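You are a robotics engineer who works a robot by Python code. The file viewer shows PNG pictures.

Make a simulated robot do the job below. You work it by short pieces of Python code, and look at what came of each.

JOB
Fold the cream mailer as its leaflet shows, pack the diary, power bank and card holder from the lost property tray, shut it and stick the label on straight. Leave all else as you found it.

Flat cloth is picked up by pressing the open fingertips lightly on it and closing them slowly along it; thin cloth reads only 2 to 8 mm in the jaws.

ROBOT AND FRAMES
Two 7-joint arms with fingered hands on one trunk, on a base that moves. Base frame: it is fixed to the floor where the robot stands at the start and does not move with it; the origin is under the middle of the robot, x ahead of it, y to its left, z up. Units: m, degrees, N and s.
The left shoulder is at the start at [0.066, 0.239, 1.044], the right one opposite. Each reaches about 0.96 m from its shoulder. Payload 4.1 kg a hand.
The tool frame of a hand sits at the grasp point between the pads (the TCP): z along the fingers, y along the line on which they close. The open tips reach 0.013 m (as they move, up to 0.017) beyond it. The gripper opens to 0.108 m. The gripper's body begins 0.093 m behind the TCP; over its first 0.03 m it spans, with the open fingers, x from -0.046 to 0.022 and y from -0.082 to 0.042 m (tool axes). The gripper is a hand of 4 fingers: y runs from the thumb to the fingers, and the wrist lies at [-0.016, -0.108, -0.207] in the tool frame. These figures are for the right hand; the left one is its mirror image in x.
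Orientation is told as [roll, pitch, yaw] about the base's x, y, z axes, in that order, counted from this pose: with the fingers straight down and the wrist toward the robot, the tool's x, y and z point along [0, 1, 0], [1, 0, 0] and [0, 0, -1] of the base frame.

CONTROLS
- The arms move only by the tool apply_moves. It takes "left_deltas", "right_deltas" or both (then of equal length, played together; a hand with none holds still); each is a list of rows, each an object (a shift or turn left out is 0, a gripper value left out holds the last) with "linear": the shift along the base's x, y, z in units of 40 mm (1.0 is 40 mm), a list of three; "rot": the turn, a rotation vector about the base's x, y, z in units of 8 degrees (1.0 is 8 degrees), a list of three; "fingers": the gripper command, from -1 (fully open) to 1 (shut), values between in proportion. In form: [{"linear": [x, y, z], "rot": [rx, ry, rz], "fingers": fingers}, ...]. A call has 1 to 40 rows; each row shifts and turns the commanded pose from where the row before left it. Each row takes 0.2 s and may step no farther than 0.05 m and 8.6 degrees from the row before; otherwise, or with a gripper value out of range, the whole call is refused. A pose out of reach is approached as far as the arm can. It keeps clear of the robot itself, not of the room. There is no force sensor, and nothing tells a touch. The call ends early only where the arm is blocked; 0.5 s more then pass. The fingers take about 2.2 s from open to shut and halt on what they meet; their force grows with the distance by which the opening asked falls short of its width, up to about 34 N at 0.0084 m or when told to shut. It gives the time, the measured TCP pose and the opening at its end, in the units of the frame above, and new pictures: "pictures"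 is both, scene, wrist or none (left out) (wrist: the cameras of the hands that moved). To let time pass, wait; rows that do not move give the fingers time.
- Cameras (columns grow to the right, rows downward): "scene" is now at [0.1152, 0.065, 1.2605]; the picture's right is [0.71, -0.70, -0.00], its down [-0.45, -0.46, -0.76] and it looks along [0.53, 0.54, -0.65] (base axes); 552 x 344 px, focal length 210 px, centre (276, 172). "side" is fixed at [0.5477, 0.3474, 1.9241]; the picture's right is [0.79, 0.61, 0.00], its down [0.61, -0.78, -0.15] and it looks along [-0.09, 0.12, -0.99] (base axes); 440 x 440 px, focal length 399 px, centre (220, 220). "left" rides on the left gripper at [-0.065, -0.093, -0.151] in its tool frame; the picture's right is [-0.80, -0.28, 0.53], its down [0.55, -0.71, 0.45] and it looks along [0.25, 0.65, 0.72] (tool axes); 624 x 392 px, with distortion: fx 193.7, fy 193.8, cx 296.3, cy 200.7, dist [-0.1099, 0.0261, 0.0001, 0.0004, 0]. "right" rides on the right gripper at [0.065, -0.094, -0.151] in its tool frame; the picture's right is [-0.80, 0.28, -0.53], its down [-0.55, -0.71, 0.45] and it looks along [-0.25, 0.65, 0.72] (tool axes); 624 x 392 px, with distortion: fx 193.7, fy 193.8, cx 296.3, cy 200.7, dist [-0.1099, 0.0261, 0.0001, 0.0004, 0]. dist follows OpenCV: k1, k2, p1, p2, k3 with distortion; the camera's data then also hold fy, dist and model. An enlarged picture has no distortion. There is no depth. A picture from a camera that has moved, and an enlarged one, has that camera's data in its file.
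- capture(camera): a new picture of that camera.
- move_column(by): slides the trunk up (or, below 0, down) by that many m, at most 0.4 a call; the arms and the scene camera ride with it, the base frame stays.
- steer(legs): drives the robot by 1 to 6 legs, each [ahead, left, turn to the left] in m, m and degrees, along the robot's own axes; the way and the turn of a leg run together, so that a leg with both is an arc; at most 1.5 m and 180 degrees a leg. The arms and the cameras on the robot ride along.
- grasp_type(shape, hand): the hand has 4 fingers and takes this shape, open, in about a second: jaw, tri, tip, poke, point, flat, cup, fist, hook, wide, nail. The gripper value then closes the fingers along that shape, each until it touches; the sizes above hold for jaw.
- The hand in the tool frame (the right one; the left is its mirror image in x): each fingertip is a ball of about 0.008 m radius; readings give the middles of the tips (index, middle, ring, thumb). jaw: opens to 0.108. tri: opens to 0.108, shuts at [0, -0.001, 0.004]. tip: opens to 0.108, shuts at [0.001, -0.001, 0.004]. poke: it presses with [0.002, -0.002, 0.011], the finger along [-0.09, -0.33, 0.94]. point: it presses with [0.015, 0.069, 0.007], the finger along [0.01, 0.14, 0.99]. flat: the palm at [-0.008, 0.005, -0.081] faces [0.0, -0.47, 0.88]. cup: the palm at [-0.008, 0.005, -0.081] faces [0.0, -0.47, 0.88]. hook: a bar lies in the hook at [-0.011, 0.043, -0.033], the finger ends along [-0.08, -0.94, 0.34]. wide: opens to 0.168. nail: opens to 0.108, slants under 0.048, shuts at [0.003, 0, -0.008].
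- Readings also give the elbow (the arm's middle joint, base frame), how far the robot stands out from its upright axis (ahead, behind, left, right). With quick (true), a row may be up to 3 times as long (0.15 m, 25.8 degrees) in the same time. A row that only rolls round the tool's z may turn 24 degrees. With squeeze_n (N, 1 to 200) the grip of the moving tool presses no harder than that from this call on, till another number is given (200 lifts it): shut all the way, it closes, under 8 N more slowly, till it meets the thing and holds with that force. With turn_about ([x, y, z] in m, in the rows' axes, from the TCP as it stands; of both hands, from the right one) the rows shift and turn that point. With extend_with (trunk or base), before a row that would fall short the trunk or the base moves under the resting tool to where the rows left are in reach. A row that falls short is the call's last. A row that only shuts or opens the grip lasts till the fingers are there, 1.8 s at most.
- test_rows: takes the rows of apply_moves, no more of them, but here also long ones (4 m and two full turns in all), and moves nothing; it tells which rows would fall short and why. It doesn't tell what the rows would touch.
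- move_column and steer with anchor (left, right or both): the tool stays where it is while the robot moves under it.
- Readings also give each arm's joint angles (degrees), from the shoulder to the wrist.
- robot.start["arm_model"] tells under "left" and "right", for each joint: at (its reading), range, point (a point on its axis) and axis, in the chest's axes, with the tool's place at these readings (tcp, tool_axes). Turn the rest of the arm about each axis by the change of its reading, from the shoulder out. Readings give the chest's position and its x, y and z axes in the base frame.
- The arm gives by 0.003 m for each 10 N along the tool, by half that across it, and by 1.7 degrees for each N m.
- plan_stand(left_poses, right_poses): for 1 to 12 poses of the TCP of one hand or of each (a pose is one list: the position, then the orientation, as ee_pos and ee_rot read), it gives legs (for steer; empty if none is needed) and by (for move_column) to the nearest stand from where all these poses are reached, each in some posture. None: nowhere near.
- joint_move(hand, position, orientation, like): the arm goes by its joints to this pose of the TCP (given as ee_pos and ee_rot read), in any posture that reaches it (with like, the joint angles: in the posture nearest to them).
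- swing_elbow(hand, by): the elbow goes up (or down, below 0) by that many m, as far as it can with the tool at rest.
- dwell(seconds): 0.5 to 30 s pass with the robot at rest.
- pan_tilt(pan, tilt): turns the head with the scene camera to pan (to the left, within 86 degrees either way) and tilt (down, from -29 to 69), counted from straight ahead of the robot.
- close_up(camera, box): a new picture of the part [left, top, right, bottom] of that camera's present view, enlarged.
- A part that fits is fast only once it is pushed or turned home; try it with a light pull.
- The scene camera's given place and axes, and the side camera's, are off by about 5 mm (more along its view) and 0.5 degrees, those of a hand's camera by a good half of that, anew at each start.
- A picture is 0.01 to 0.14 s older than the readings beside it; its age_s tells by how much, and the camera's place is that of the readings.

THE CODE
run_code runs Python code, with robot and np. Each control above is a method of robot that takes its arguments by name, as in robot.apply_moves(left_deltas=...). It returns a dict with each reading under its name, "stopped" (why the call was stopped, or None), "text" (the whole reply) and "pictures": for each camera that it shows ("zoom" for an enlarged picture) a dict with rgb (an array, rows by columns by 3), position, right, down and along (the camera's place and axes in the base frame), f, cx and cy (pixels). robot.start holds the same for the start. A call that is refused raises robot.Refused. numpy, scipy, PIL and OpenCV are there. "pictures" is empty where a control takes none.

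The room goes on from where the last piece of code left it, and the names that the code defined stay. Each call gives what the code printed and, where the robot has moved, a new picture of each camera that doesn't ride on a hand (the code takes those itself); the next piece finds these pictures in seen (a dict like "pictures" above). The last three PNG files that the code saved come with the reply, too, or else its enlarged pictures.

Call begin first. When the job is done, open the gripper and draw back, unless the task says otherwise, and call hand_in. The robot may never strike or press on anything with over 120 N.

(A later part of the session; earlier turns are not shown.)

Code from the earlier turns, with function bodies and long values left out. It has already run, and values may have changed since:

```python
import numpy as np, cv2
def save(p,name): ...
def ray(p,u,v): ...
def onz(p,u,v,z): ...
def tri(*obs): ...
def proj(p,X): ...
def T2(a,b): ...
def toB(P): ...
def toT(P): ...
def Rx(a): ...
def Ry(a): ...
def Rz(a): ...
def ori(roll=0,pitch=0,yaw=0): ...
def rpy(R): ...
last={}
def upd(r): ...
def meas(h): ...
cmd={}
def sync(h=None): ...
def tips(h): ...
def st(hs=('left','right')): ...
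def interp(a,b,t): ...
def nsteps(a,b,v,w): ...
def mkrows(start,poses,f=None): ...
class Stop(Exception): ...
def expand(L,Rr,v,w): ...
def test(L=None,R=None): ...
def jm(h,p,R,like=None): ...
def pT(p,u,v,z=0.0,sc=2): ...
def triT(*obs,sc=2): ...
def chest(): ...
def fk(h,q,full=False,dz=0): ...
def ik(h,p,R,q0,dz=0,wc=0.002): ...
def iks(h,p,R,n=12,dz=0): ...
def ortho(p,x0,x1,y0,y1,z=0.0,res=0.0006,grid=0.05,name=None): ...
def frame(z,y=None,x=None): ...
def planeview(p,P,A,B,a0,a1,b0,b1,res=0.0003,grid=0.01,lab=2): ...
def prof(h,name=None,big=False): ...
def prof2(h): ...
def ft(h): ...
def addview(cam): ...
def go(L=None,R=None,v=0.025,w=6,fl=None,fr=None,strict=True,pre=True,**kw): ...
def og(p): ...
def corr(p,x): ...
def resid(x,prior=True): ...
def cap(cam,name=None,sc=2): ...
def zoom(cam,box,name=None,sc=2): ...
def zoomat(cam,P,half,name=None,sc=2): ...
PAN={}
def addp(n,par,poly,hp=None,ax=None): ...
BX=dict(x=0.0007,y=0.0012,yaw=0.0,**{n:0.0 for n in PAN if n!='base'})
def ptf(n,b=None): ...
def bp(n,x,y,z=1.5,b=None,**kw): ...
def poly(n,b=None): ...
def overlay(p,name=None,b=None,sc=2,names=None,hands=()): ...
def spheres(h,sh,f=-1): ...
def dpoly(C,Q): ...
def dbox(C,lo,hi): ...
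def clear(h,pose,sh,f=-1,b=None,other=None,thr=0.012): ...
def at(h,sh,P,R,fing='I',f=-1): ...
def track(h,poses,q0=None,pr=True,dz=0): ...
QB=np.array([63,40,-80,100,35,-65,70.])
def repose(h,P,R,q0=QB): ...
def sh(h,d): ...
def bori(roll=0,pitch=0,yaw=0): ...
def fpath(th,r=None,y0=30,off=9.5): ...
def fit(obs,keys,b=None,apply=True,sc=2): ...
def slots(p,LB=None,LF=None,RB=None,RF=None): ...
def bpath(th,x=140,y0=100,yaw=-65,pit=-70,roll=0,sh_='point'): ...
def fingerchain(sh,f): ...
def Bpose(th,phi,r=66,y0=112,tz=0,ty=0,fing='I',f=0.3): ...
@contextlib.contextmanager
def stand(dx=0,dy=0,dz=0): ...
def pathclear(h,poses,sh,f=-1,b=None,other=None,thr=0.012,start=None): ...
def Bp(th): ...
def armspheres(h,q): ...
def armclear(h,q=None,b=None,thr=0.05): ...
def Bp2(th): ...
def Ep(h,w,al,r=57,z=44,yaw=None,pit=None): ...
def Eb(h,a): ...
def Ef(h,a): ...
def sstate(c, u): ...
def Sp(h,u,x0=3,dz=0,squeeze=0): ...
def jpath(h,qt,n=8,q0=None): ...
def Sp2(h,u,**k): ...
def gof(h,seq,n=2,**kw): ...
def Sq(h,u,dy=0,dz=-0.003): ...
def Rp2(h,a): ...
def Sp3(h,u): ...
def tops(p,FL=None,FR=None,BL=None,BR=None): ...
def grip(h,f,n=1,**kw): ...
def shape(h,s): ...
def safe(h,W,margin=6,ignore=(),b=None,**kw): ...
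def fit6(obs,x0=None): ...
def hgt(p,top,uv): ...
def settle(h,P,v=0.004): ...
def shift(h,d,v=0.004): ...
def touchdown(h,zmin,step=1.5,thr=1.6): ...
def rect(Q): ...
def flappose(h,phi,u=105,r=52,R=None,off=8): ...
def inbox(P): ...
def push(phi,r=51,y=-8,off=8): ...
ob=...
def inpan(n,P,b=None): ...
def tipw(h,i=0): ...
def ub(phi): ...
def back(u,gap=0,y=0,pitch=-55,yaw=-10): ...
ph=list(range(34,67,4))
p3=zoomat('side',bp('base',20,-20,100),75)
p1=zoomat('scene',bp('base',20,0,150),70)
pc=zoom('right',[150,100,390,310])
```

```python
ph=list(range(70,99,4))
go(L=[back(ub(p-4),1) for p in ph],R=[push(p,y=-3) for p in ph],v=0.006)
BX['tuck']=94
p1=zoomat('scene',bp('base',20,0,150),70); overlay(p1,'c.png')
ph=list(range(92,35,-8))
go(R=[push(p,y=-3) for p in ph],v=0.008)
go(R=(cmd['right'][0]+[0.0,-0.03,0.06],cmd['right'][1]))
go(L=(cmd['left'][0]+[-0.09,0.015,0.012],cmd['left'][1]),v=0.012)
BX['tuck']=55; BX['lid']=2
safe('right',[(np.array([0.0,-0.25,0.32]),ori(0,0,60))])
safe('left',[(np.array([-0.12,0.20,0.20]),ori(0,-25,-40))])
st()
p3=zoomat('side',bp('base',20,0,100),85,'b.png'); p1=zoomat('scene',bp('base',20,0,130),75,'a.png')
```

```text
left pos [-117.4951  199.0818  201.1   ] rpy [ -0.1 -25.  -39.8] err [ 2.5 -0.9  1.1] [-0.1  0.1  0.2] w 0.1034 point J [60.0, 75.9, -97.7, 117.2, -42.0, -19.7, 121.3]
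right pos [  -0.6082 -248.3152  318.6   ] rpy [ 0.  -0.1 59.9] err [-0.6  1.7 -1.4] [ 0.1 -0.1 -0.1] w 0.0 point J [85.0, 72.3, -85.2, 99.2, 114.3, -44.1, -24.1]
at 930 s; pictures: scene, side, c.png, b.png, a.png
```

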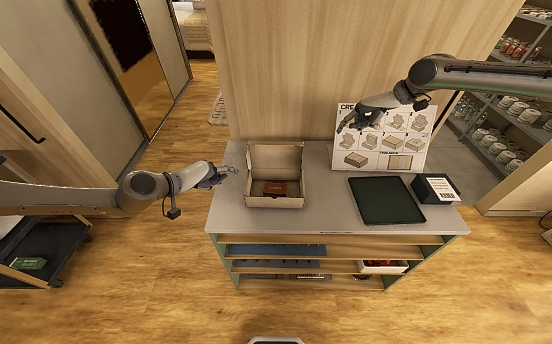

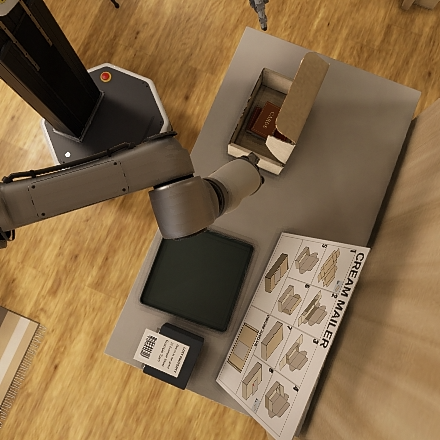

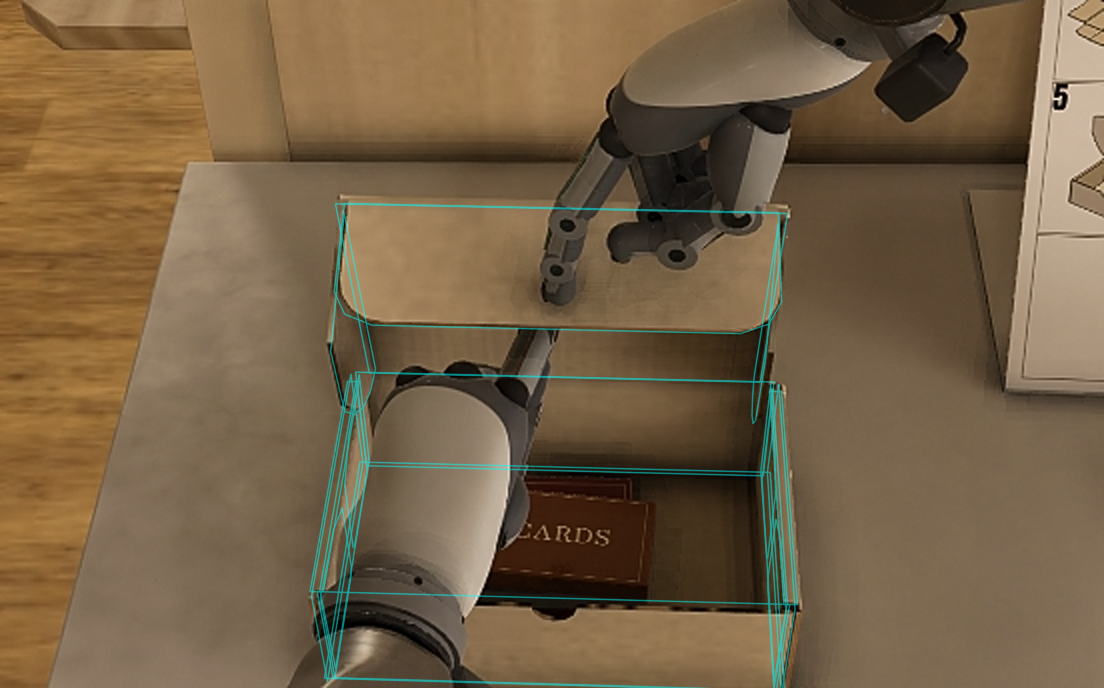

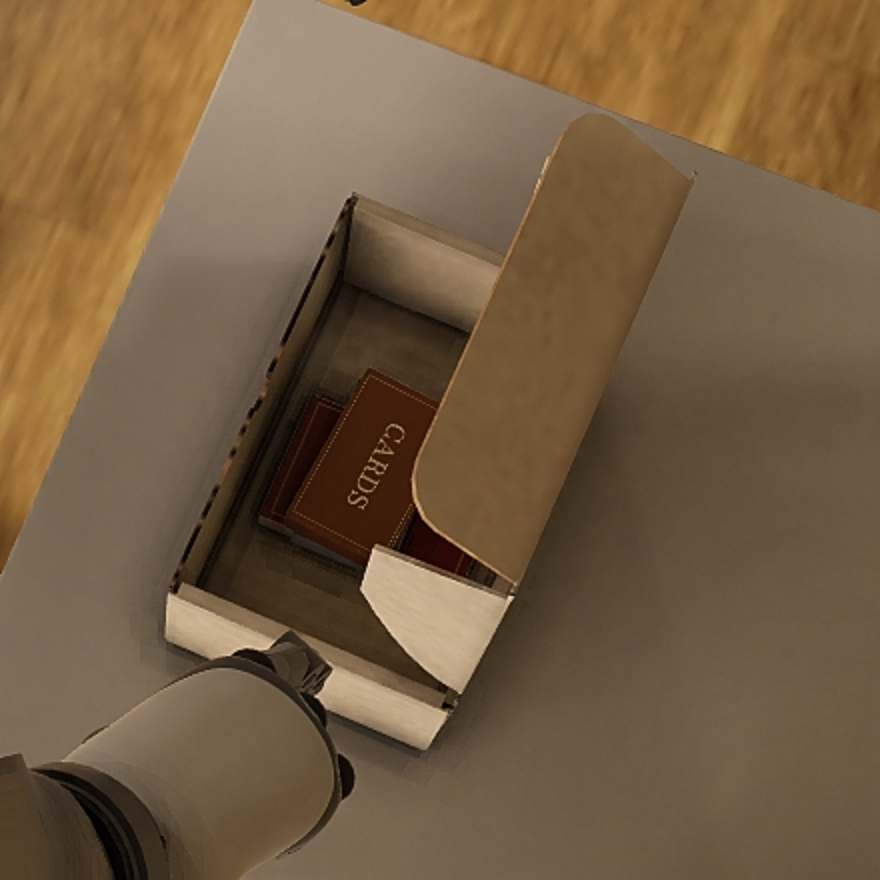

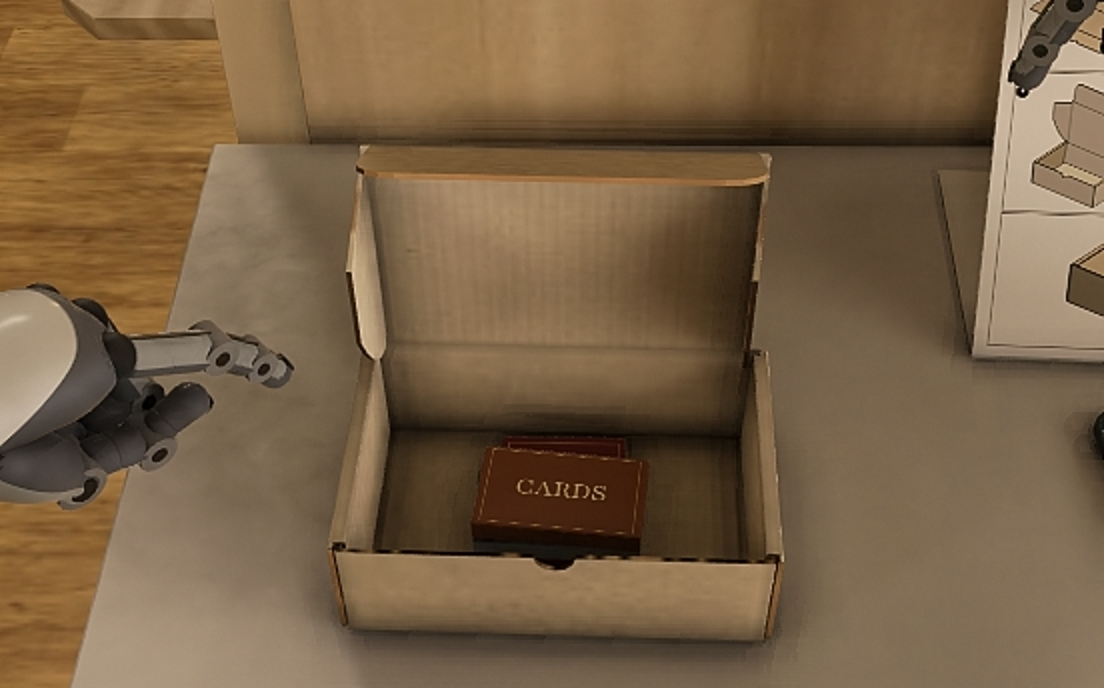

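```python
ob=tops(p1,(334,547),(781,557),None,(765,353))+tops(p3,(355,195),(170,593),None,(452,711))+[(p1,362,147,'lid',293.5,107,1.5),(p1,770,156,'lid',293.5,-107,1.5),(p1,563,180,'tuck',360.5,0,1.5),(p1,348,273,'dL',264,171,1.5),(p1,753,283,'dR',264,-171,1.5),(p3,376,547,'dR',264,-171,1.5),(p3,514,594,'lid',293.5,-107,1.5),(p3,695,175,'lid',293.5,107,1.5),(p3,487,310,'tuck',360.5,0,1.5)][:-1]
fit(ob,['x','y','yaw','lid','tuck','dL','dR'])
overlay(p1,'a.png'); overlay(p3,'b.png')
print(inbox(bp('lid',148,0,1.5)), inbox(bp('F',-148,0,3)), PAN['F']['poly']*1000, PAN['F']['hp'], PAN['B']['hp'])
# front wall top from the side camera
for uv in ((292,325),(215,495)): print(inbox(pT(p3,*uv,0.0745)))
for a,b in (((355,195),(334,547)),((170,593),(781,557)),((452,711),(765,353)),((514,594),(770,156)),((695,175),(362,147))): print(inbox(triT((p3,*a),(p1,*b))[0]).round(1))
```

```text
{'x': 0.0143, 'y': 0.0252, 'yaw': -1.2231, 'lid': 4.1993, 'tuck': 63.0611, 'dL': 87.6973, 'dR': 96.2324} res [-6.4 -0.3  2.3  1.4  1.9 -3.2 -0.5 -1.2  0.4  4.1 -2.3  4.7 -2.6 -1.3 -0.4 -2.3 -3.7 -0.  -0.1  1.   0.1 -0.8 -2.5 -1.5 -0.6  3.1  0.7 -1.5]
[78.8205 -0.     74.4   ] [-73.5  -0.   74.5] [[ -75.  -114.5    3. ]
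 [ -75.   114.5    3. ]
 [-148.   114.5    3. ]
 [-148.  -114.5    3. ]] [-0.075   0.      0.0015] [0.075  0.     0.0015]
[-77.2226  39.3969  74.5   ]
[-76.9362 -60.5501  74.5   ]
[-75.8 116.7  75.2]
[ -76.8 -117.7   76.5]
[  75.6 -117.    73.1]
[  75.1 -106.4  219.5]
[ 75.7 106.  219.5]
at 930 s; pictures: a.png, b.png
```

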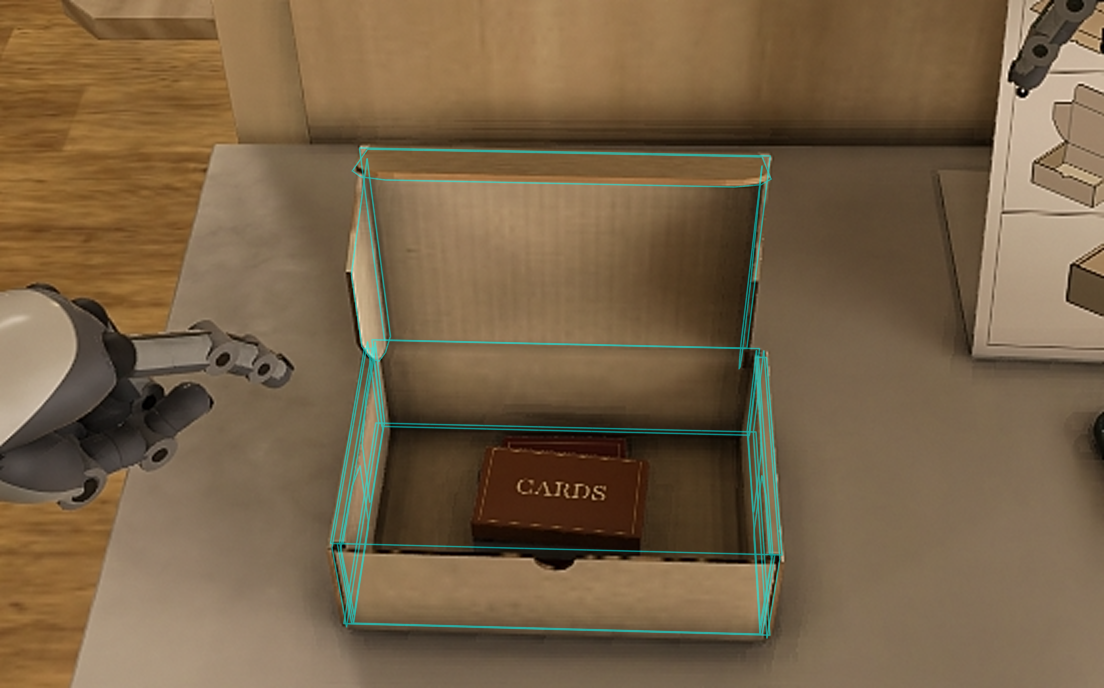

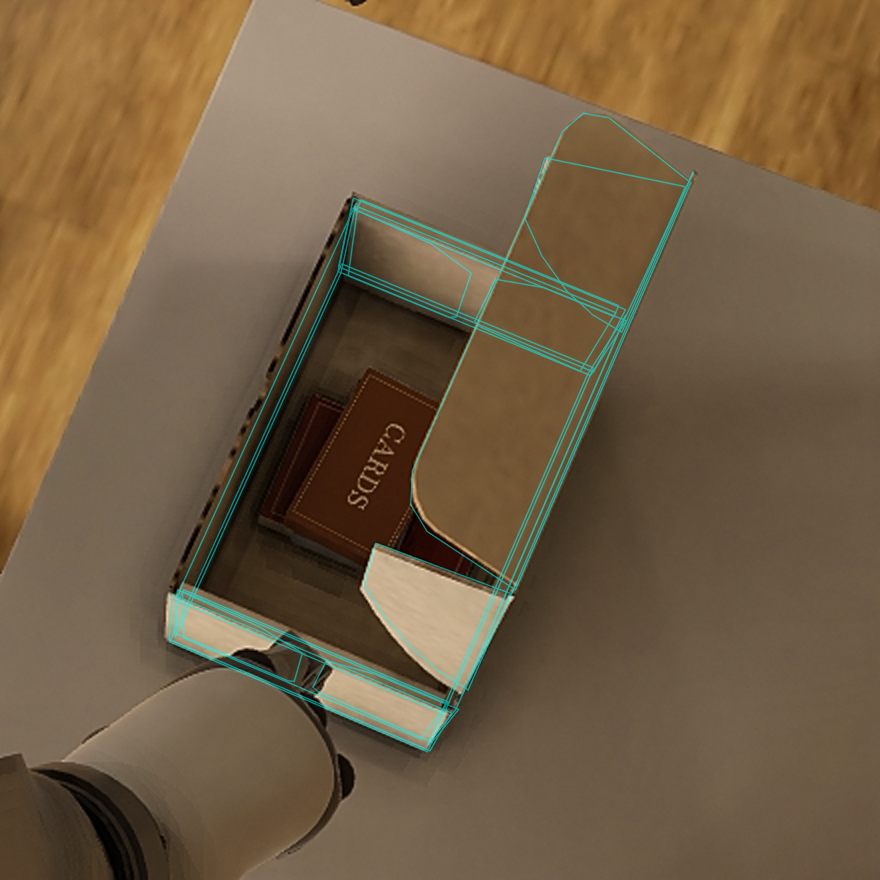

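```python
fit(ob,['x','y','yaw','lid','tuck','B'])
from scipy.optimize import brentq
YA=25
def tipsf(f):
    c=fingerchain('jaw',f); return np.array(c['I'][3],float)/1000,np.array(c['T'][3],float)/1000
def Apose(th,phi,f,r=45,offT=8,offF=8):
    # fingers on the lid, thumb on the tuck, for the opening f
    I,T=tipsf(f); d=np.linalg.norm((I-T)[1:]); b=dict(BX,lid=th,tuck=phi)
    Pt=bp('tuck',293.5+r,YA,-offT,b=b); Pf=lambda a: bp('lid',293.5-a,YA,-offF,b=b)
    a=brentq(lambda a: np.linalg.norm(Pf(a)-Pt)-d,-10,120); v=Rz(-BX['yaw'])@(Pf(a)-Pt)
    pitch=-np.degrees(np.arctan2(v[2],v[0]))-np.degrees(np.arctan2((I-T)[2],(I-T)[1]))
    R=bori(0,pitch,0); return (Pt-R@T,R),a,pitch
def Fpose(th,a,f,pitch=0,off=8):
    I,T=tipsf(f); R=bori(0,pitch,0); I=I.copy(); I[0]=T[0]
    return (bp('lid',293.5-a,YA,-off,lid=th)-R@I,R)
def Bpose(gap=0,z=55,yaw=-88,pitch=-10): return at('left','point',bp('B',75+z,YA,-8-gap),bori(0,pitch,yaw),'I')
fA=-0.05
for th,phi in ((55,63),(56,80),(57,95),(58,103),(62,103),(66,103)):
    P,a,pt=Apose(th,phi,fA); b=dict(BX,lid=th,tuck=phi)
    print(th,phi,P[0].round(3),'a %.0f pitch %.0f'%(a,pt),'tip',inbox(bp('tuck',360.5,0,0,b=b)).round(1),clear('right',P,'jaw',fA,b=b,other=('left',Bpose(),'point',-1),thr=0.015))
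for th in (0,15,30,45,55):
    a=np.interp(th,[0,55],[8,26]); P=Fpose(th,a,-1); print(th,P[0].round(3),clear('right',P,'jaw',-1,b=dict(BX,lid=th),other=('left',Bpose(),'point',-1),thr=0.02))
print(clear('left',Bpose(),'point',thr=0.02))
for dx,dy,dz in ((0.08,-0.06,-0.06),(0.11,-0.08,-0.06)):
    with stand(dx,dy,dz):
        print(dx,dy,dz); track('left',[Bpose(20),Bpose()]); track('right',[Fpose(0,8,-1),Apose(55,63,fA)[0],Apose(66,103,fA)[0],Fpose(90,20,fA)],q0=QB)
```

```text
{'x': 0.0142, 'y': 0.0253, 'yaw': -1.2421, 'lid': 6.9111, 'tuck': 62.1438, 'B': 85.133} res [-6.6 -0.2  2.2  1.6  1.8 -3.  -0.5 -1.4  0.3  3.8 -2.5  4.5 -2.6 -1.2 -0.5 -2.1 -3.8 -0.   0.2  1.9 -0.3  0.2 -1.5 -0.2 -0.5  3.2  1.  -1.2]
55 63 [-0.025  0.054  0.162] a 27 pitch -0 tip [-92.7   0.  142.6] {'lid': ('I3', 0), 'tuck': ('T3', 0)}
56 80 [-0.022  0.054  0.151] a 33 pitch -9 tip [-83.5   0.  122.6] {'lid': ('I3', 0), 'tuck': ('T3', 0)}
57 95 [-0.017  0.054  0.142] a 41 pitch -13 tip [-71.3   0.  108.1] {'lid': ('I3', 0), 'tuck': ('T3', 0)}
58 103 [-0.013  0.054  0.136] a 47 pitch -15 tip [-63.7   0.  100.9] {'lid': ('I3', 0), 'tuck': ('T3', 0)}
62 103 [-0.017  0.054  0.128] a 47 pitch -19 tip [-65.2   0.   90.7] {'lid': ('I3', 0), 'tuck': ('T3', 0)}
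66 103 [-0.021  0.054  0.12 ] a 47 pitch -23 tip [-66.   -0.   80.4] {'lid': ('I3', 0), 'tuck': ('T3', 0)}
0 [0.056 0.056 0.214] {'lid': ('I3', -2), 'tuck': ('I3', -2)}
15 [0.021 0.057 0.21 ] {'lid': ('I3', 0), 'tuck': ('I3', 1)}
30 [-0.01   0.058  0.198] {'lid': ('I3', 0), 'tuck': ('I2', 5)}
45 [-0.037  0.058  0.178] {'lid': ('I3', 0), 'tuck': ('I2', 10)}
55 [-0.05   0.059  0.162] {'lid': ('I3', 0), 'tuck': ('I2', 15)}
{'B': ('I2', -1), 'lid': ('I2', -1), 'dL': ('palm', 3), 'eBL': ('T2', 14), 'sL': ('T1', 17), 'pL': ('T2', 18), 'iL': ('T2', 18)}
0.08 -0.06 -0.06
[0.138 0.115 0.042] [  0. -10. -89.] [ 66.  29. -96.  23. -18.  69.  71.] minmargin 21 err 0.0 elb [-0.17  0.29  0.33]
[0.118 0.116 0.044] [  0. -10. -89.] [ 62.  34. -80.  34. -36.  65.  77.] minmargin 32 err 0.0 elb [-0.18  0.32  0.32]
[0.056 0.056 0.214] [ 0.  0. -1.] [ 92.  24. -92.  98.  53. -77. 104.] minmargin 38 err 0.0 elb [-0.13 -0.29  0.49]
[-0.025  0.054  0.162] [ 0. -0. -1.] [ 88.  23. -96. 111.  46. -83. 117.] minmargin 32 err 0.0 elb [-0.13 -0.29  0.46]
[-0.021  0.054  0.12 ] [ -0. -23.  -1.] [  60.   16.  -88.  106.    0. -100.  104.] minmargin 15 err 0.0 elb [-0.18 -0.3   0.27]
[-0.064  0.055  0.099] [ 0.  0. -1.] [ 79.  20. -97. 112.  37. -88. 119.] minmargin 17 err 0.0 elb [-0.13 -0.29  0.39]
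0.11 -0.08 -0.06
[0.138 0.115 0.042] [  0. -10. -89.] [ 60.  37. -76.  38. -39.  65.  78.] minmargin 36 err 0.0 elb [-0.16  0.32  0.32]
[0.118 0.116 0.044] [  0. -10. -89.] [ 57.  41. -73.  46. -44.  63.  82.] minmargin 44 err 0.0 elb [-0.18  0.35  0.32]
[0.056 0.056 0.214] [ 0.  0. -1.] [ 95.  22. -93. 101.  54. -78. 109.] minmargin 37 err 0.0 elb [-0.1  -0.29  0.5 ]
[-0.025  0.054  0.162] [ 0. -0. -1.] [ 91.  20. -98. 113.  47. -85. 122.] minmargin 30 err 0.0 elb [-0.09 -0.28  0.47]
[-0.021  0.054  0.12 ] [ -0. -23.  -1.] [  51.   10.  -82.  104.   -9. -103.   94.] minmargin 12 err 0.0 elb [-0.19 -0.29  0.21]
[-0.064  0.055  0.099] [ 0.  0. -1.] [  53.   10.  -75.  109.   16. -107.   94.] minmargin 8 err 0.0 elb [-0.18 -0.29  0.22]
at 930 s; pictures: none, as the robot has not moved
```

```python
BX['B']=89; fit(ob,['x','y','yaw','lid','tuck'])
safe('left',[(np.array([-0.10,0.36,0.27]),ori(0,-10,-70))])
safe('right',[(np.array([-0.05,-0.14,0.39]),ori(0,0,15))])
r=upd(robot.steer(legs=[[0.075,-0.06,0]])); print(r['stopped']); sync()
r=upd(robot.move_column(by=-0.06)); sync()
shape('right','jaw'); st(); print(toT(np.array(last['chest position'])))
def Lth(th): return th+90-BX['B']
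P1=[Fpose(Lth(t),np.interp(t,[0,56],[8,27]),-1) for t in range(0,57,4)]
Pa=Fpose(BX['lid'],8,-1,off=8+16)
W=[(Pa[0]+[0,-0.03,0.12],Pa[1]),(Pa[0]+[0,0,0.07],Pa[1]),Pa]
print(pathclear('right',W,'jaw',-1,thr=0.03))
test(R=W+P1[::4]+[Apose(Lth(t),p,fA)[0] for t,p in ((56,63),(57,103),(66,103))]+[Fpose(Lth(90),20,fA)]);
```

```text
{'x': 0.0144, 'y': 0.0251, 'yaw': -1.2013, 'lid': 1.2689, 'tuck': 64.0127} res [-6.2 -0.4  2.5  1.2  1.9 -3.3 -0.5 -1.1  0.6  4.3 -2.1  4.9 -2.6 -1.3 -0.3 -2.4 -3.6 -0.  -0.3  0.2  0.5 -1.7 -3.3 -2.8 -0.8  3.   0.5 -1.7]
None
left pos [-22.374  301.3327 209.6   ] rpy [ -0.1 -10.2 -70. ] err [1.4 0.7 0.2] [0. 0. 0.] w 0.1034 point J [51.0, 82.4, -66.9, 88.6, -39.0, 50.4, 100.9]
right pos [  24.5497 -201.1402  327.7   ] rpy [ 0.1  0.1 15. ] err [ 0.   0.  -1.4] [-0.   0.1  0. ] w 0.1047 jaw J [97.9, 69.4, -93.8, 125.5, 63.0, -56.9, 74.2]
[-0.6044 -0.0432  0.4531]
{'tuck': ('I3', 15, 2), 'lid': ('I3', 15, 2)}
every row is in reach
right fingertips at the last pose, as now bent (base frame): [[0.371, 0.798, 0.934], [0.375, 0.78, 0.933], [0.378, 0.762, 0.937], [0.261, 0.755, 0.935]]
at 939 s; pictures: scene, side
```

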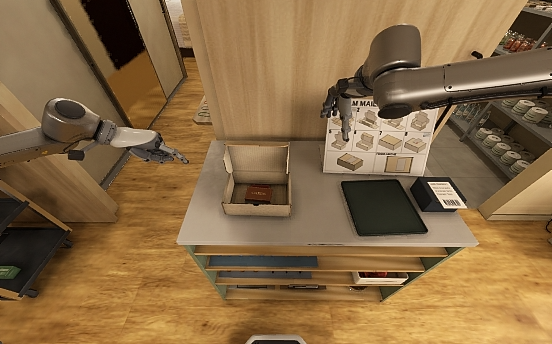

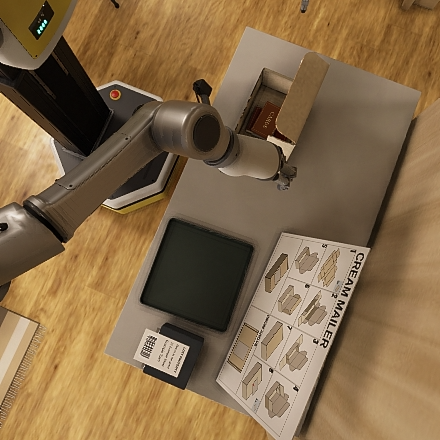

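```python
safe('right',W[:2],margin=10); safe('right',W[2:],margin=8,v=0.012)
go(R=P1[:9],v=0.007)
BX['lid']=Lth(32)
st(['right'])
p1=zoomat('scene',bp('base',10,0,100),90); overlay(p1,'a.png'); pl=cap('left'); overlay(pl,'b.png'); pc=cap('right'); overlay(pc,'c.png');
```

```text
right pos [-27.5062  58.8991 190.5   ] rpy [-0.3 -0.2 -1.1] err [ 1.2  0.8 -0.4] [-0.3 -0.2  0.1] w 0.1041 jaw J [95.8, 24.4, -98.8, 112.4, 51.5, -79.2, 119.4]
at 949 s; pictures: scene, side, a.png, b.png, c.png
```

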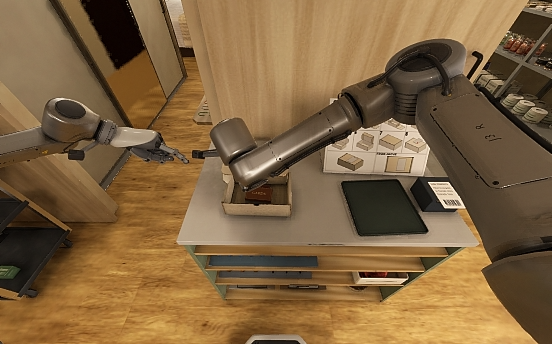

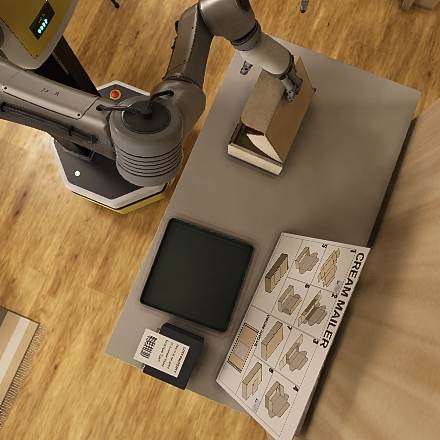

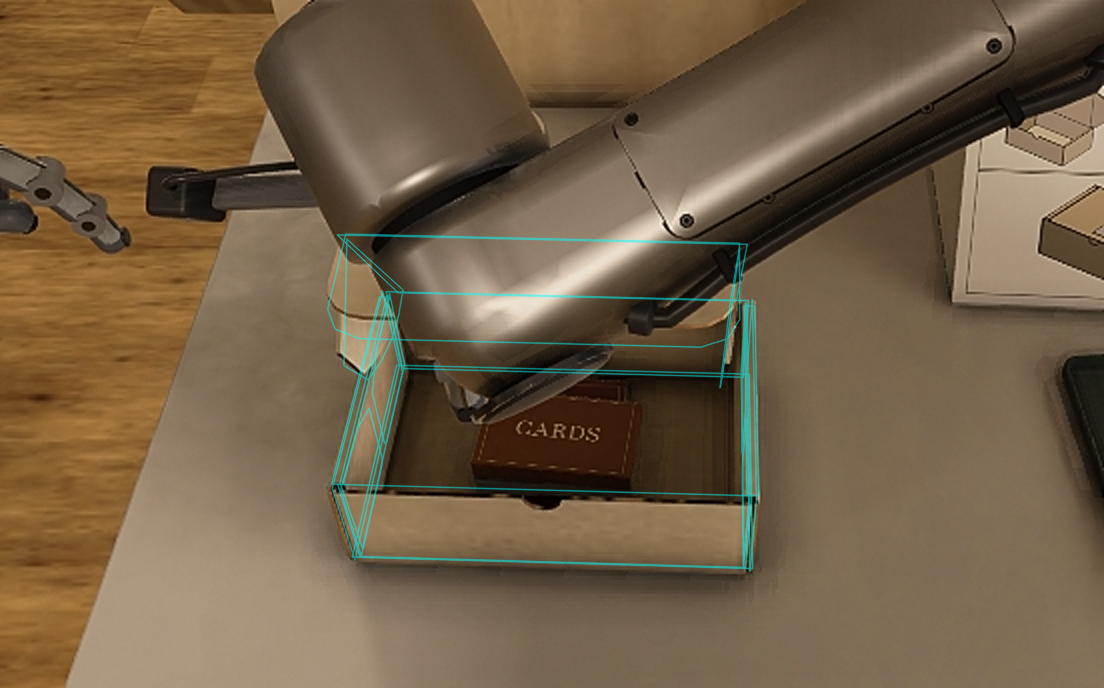

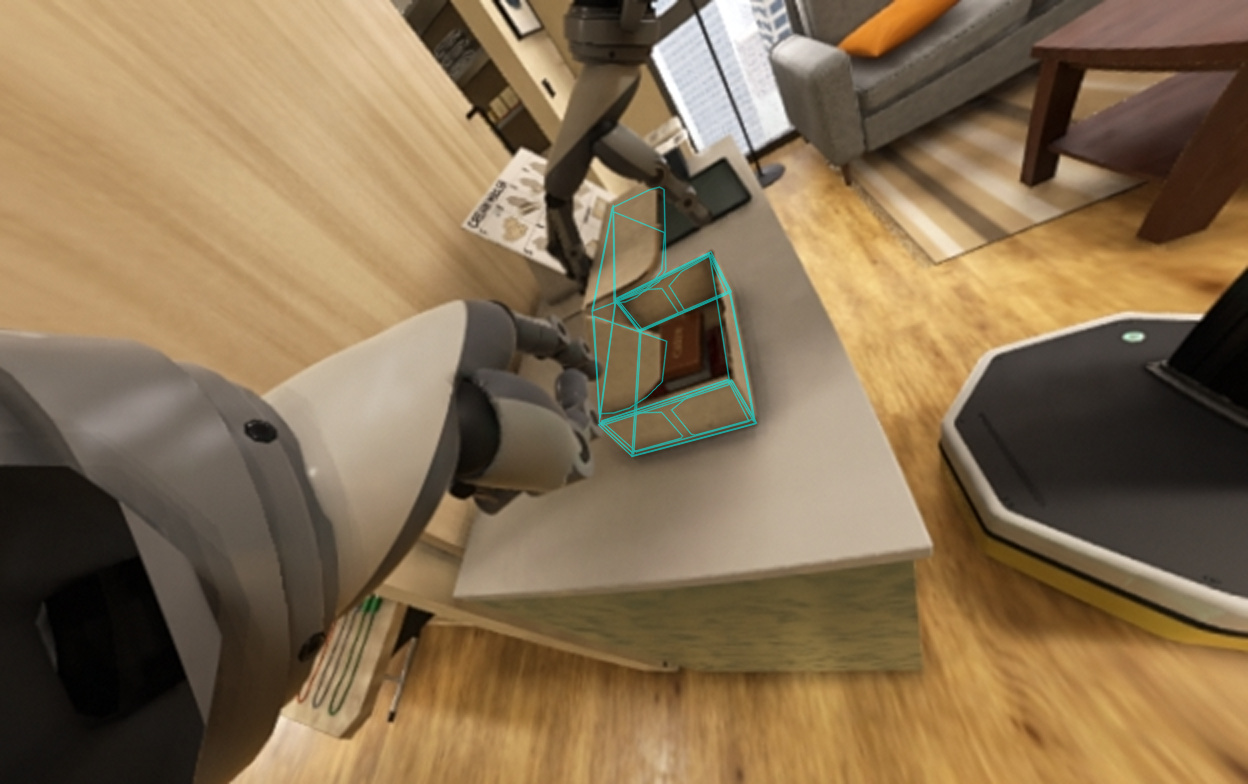

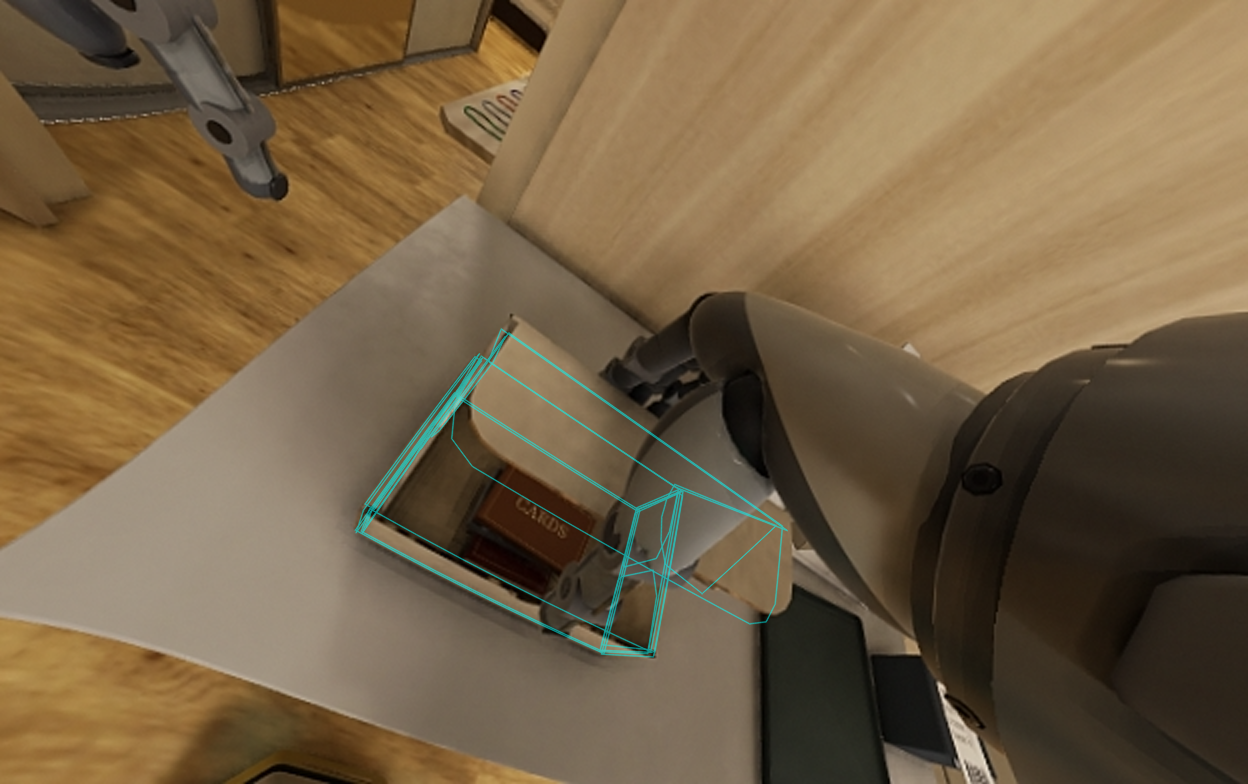

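```python
pl=zoom('left',[240,70,400,240],'b.png'); p1=zoomat('scene',bp('base',20,105,90),30,'a.png'); p3=zoomat('side',bp('base',10,10,110),75,'c.png'); print(ft('right'))
```

```text
[[  8.5  62.3   3.3]
 [ -9.5  61.6   4.4]
 [-28.   61.9   0. ]
 [ -6.8 -61.4   2.1]]
at 949 s; pictures: b.png, a.png, c.png
```

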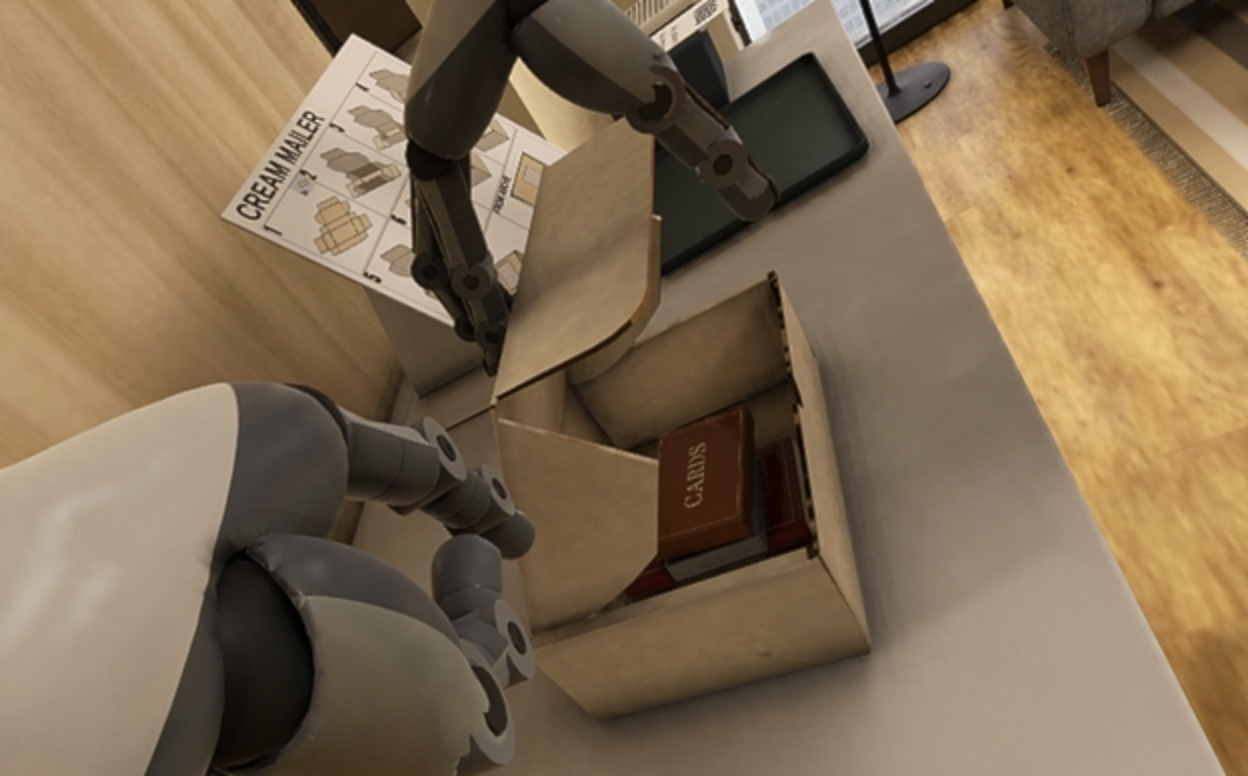

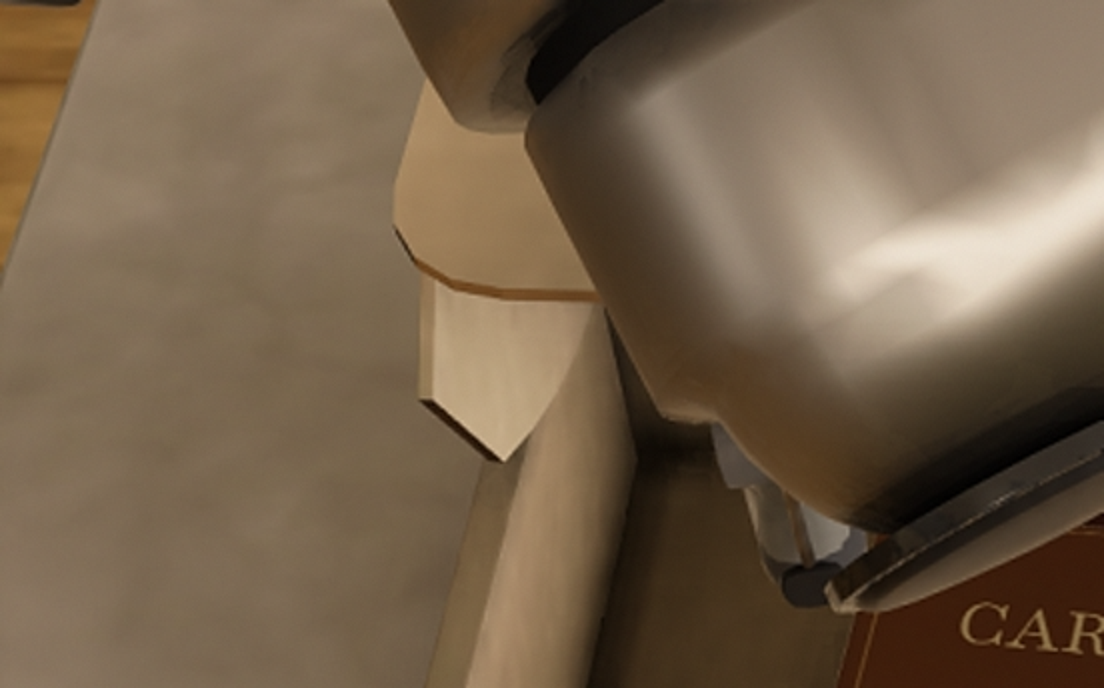

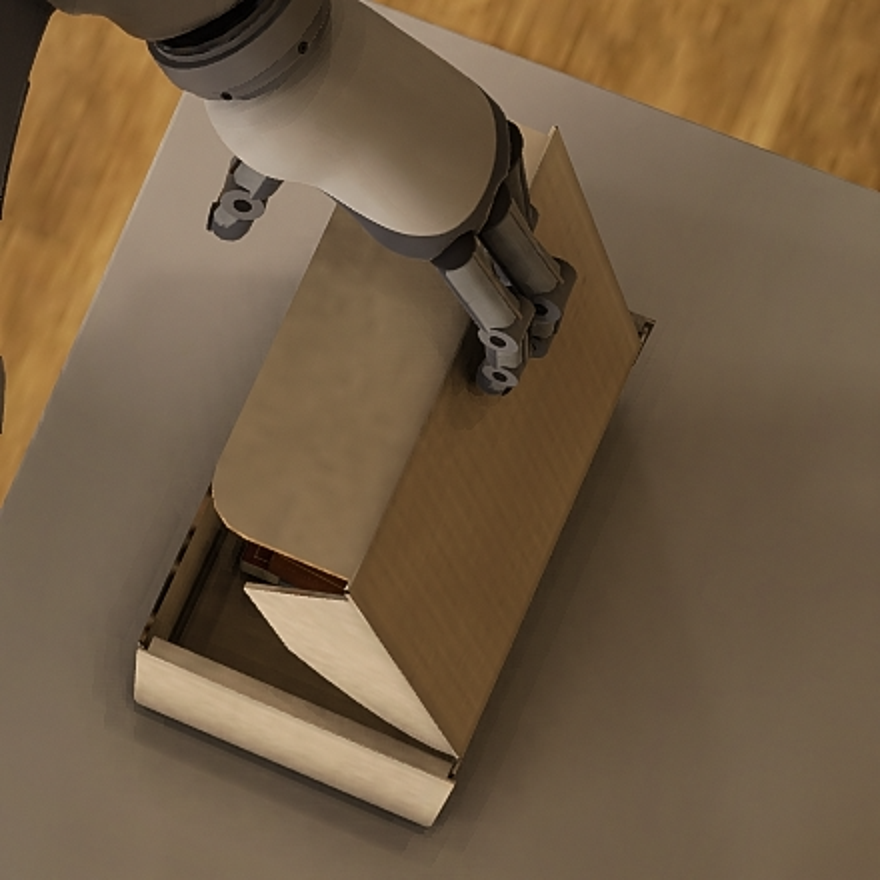

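```python
ob2=tops(p3,None,(140,649),(655,320),(455,776))+[(p3,347,594,'lid',293.5,-107,1.5),(p3,555,128,'lid',293.5,107,1.5),(p3,459,757,'lid',149,-107,0),(p3,245,585,'dR',264,-171,1.5),(p3,287,647,'dR',211,-171,1.5),(p3,217,465,'tuck',360.5,-84,0),(pl,495,402,'lid',293.5,107,1.5),(pl,659,462,'dL',264,171,1.5),(pl,657,555,'dL',211,171,1.5),(p1,426,401,'dL',264,171,1.5),(p1,495,460,'dL',211,171,1.5)]+tops(pl,(813,552),(773,275))
fit(ob2,['x','y','yaw','lid','tuck','B'])
for i in range(3): print(inpan('lid',tipw('right',i)).round(1))
overlay(pl,'b.png'); overlay(p3,'c.png');
```

```text
{'x': 0.0129, 'y': 0.0254, 'yaw': -1.3135, 'lid': 27.1324, 'tuck': 52.9954, 'B': 91.0308} res [-2.7  2.2  0.   1.5 -1.5 10.1  1.3  1.   1.8 -0.2  2.5  2.6 -1.1 -1.3  2.5 -1.7  0.8  0.5 -5.3  5.4  0.5  1.2  1.3 -2.3 -2.2  1.5  0.9  5.5  3.1
  8.1 -0.8 -5. ]
[272.3  41.3  -5.4]
[271.8  23.3  -4.4]
[275.6   4.8  -6.8]
at 949 s; pictures: b.png, c.png
```

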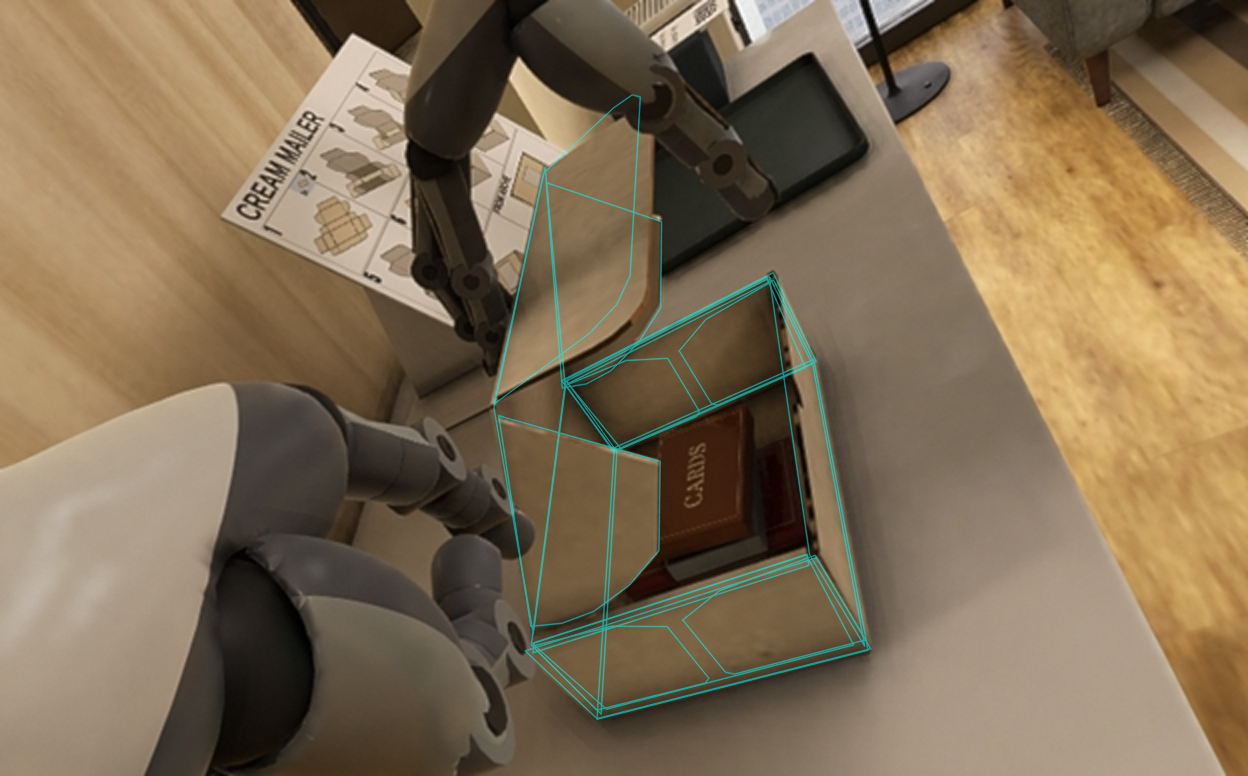

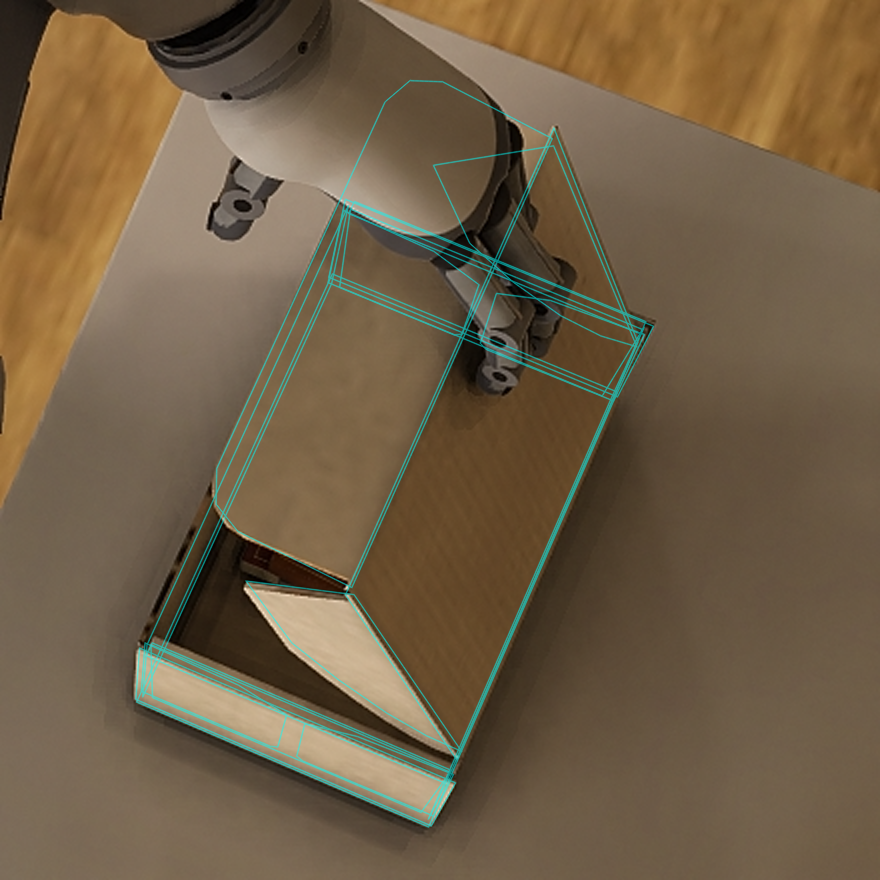

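```python
BX['tuck']=62; BX['B']=90.5
go(R=[Fpose(Lth(t),np.interp(t,[28,56],[21,29]),-1,off=5.5) for t in range(30,43,3)],v=0.005)
BX['lid']=Lth(42); st(['right'])
pl=zoom('left',[250,80,400,240]); overlay(pl,'b.png'); p1=zoomat('scene',bp('base',0,0,90),70,'a.png'); p3=zoomat('side',bp('base',0,10,110),75); overlay(p3,'c.png');
```

```text
right pos [-45.8226  60.1125 171.8   ] rpy [-0.4 -0.2 -1.1] err [ 2.6  1.3 -0.9] [-0.4 -0.2  0.2] w 0.1041 jaw J [94.2, 23.3, -99.8, 114.5, 49.1, -81.0, 122.3]
at 951 s; pictures: scene, side, b.png, a.png, c.png
```

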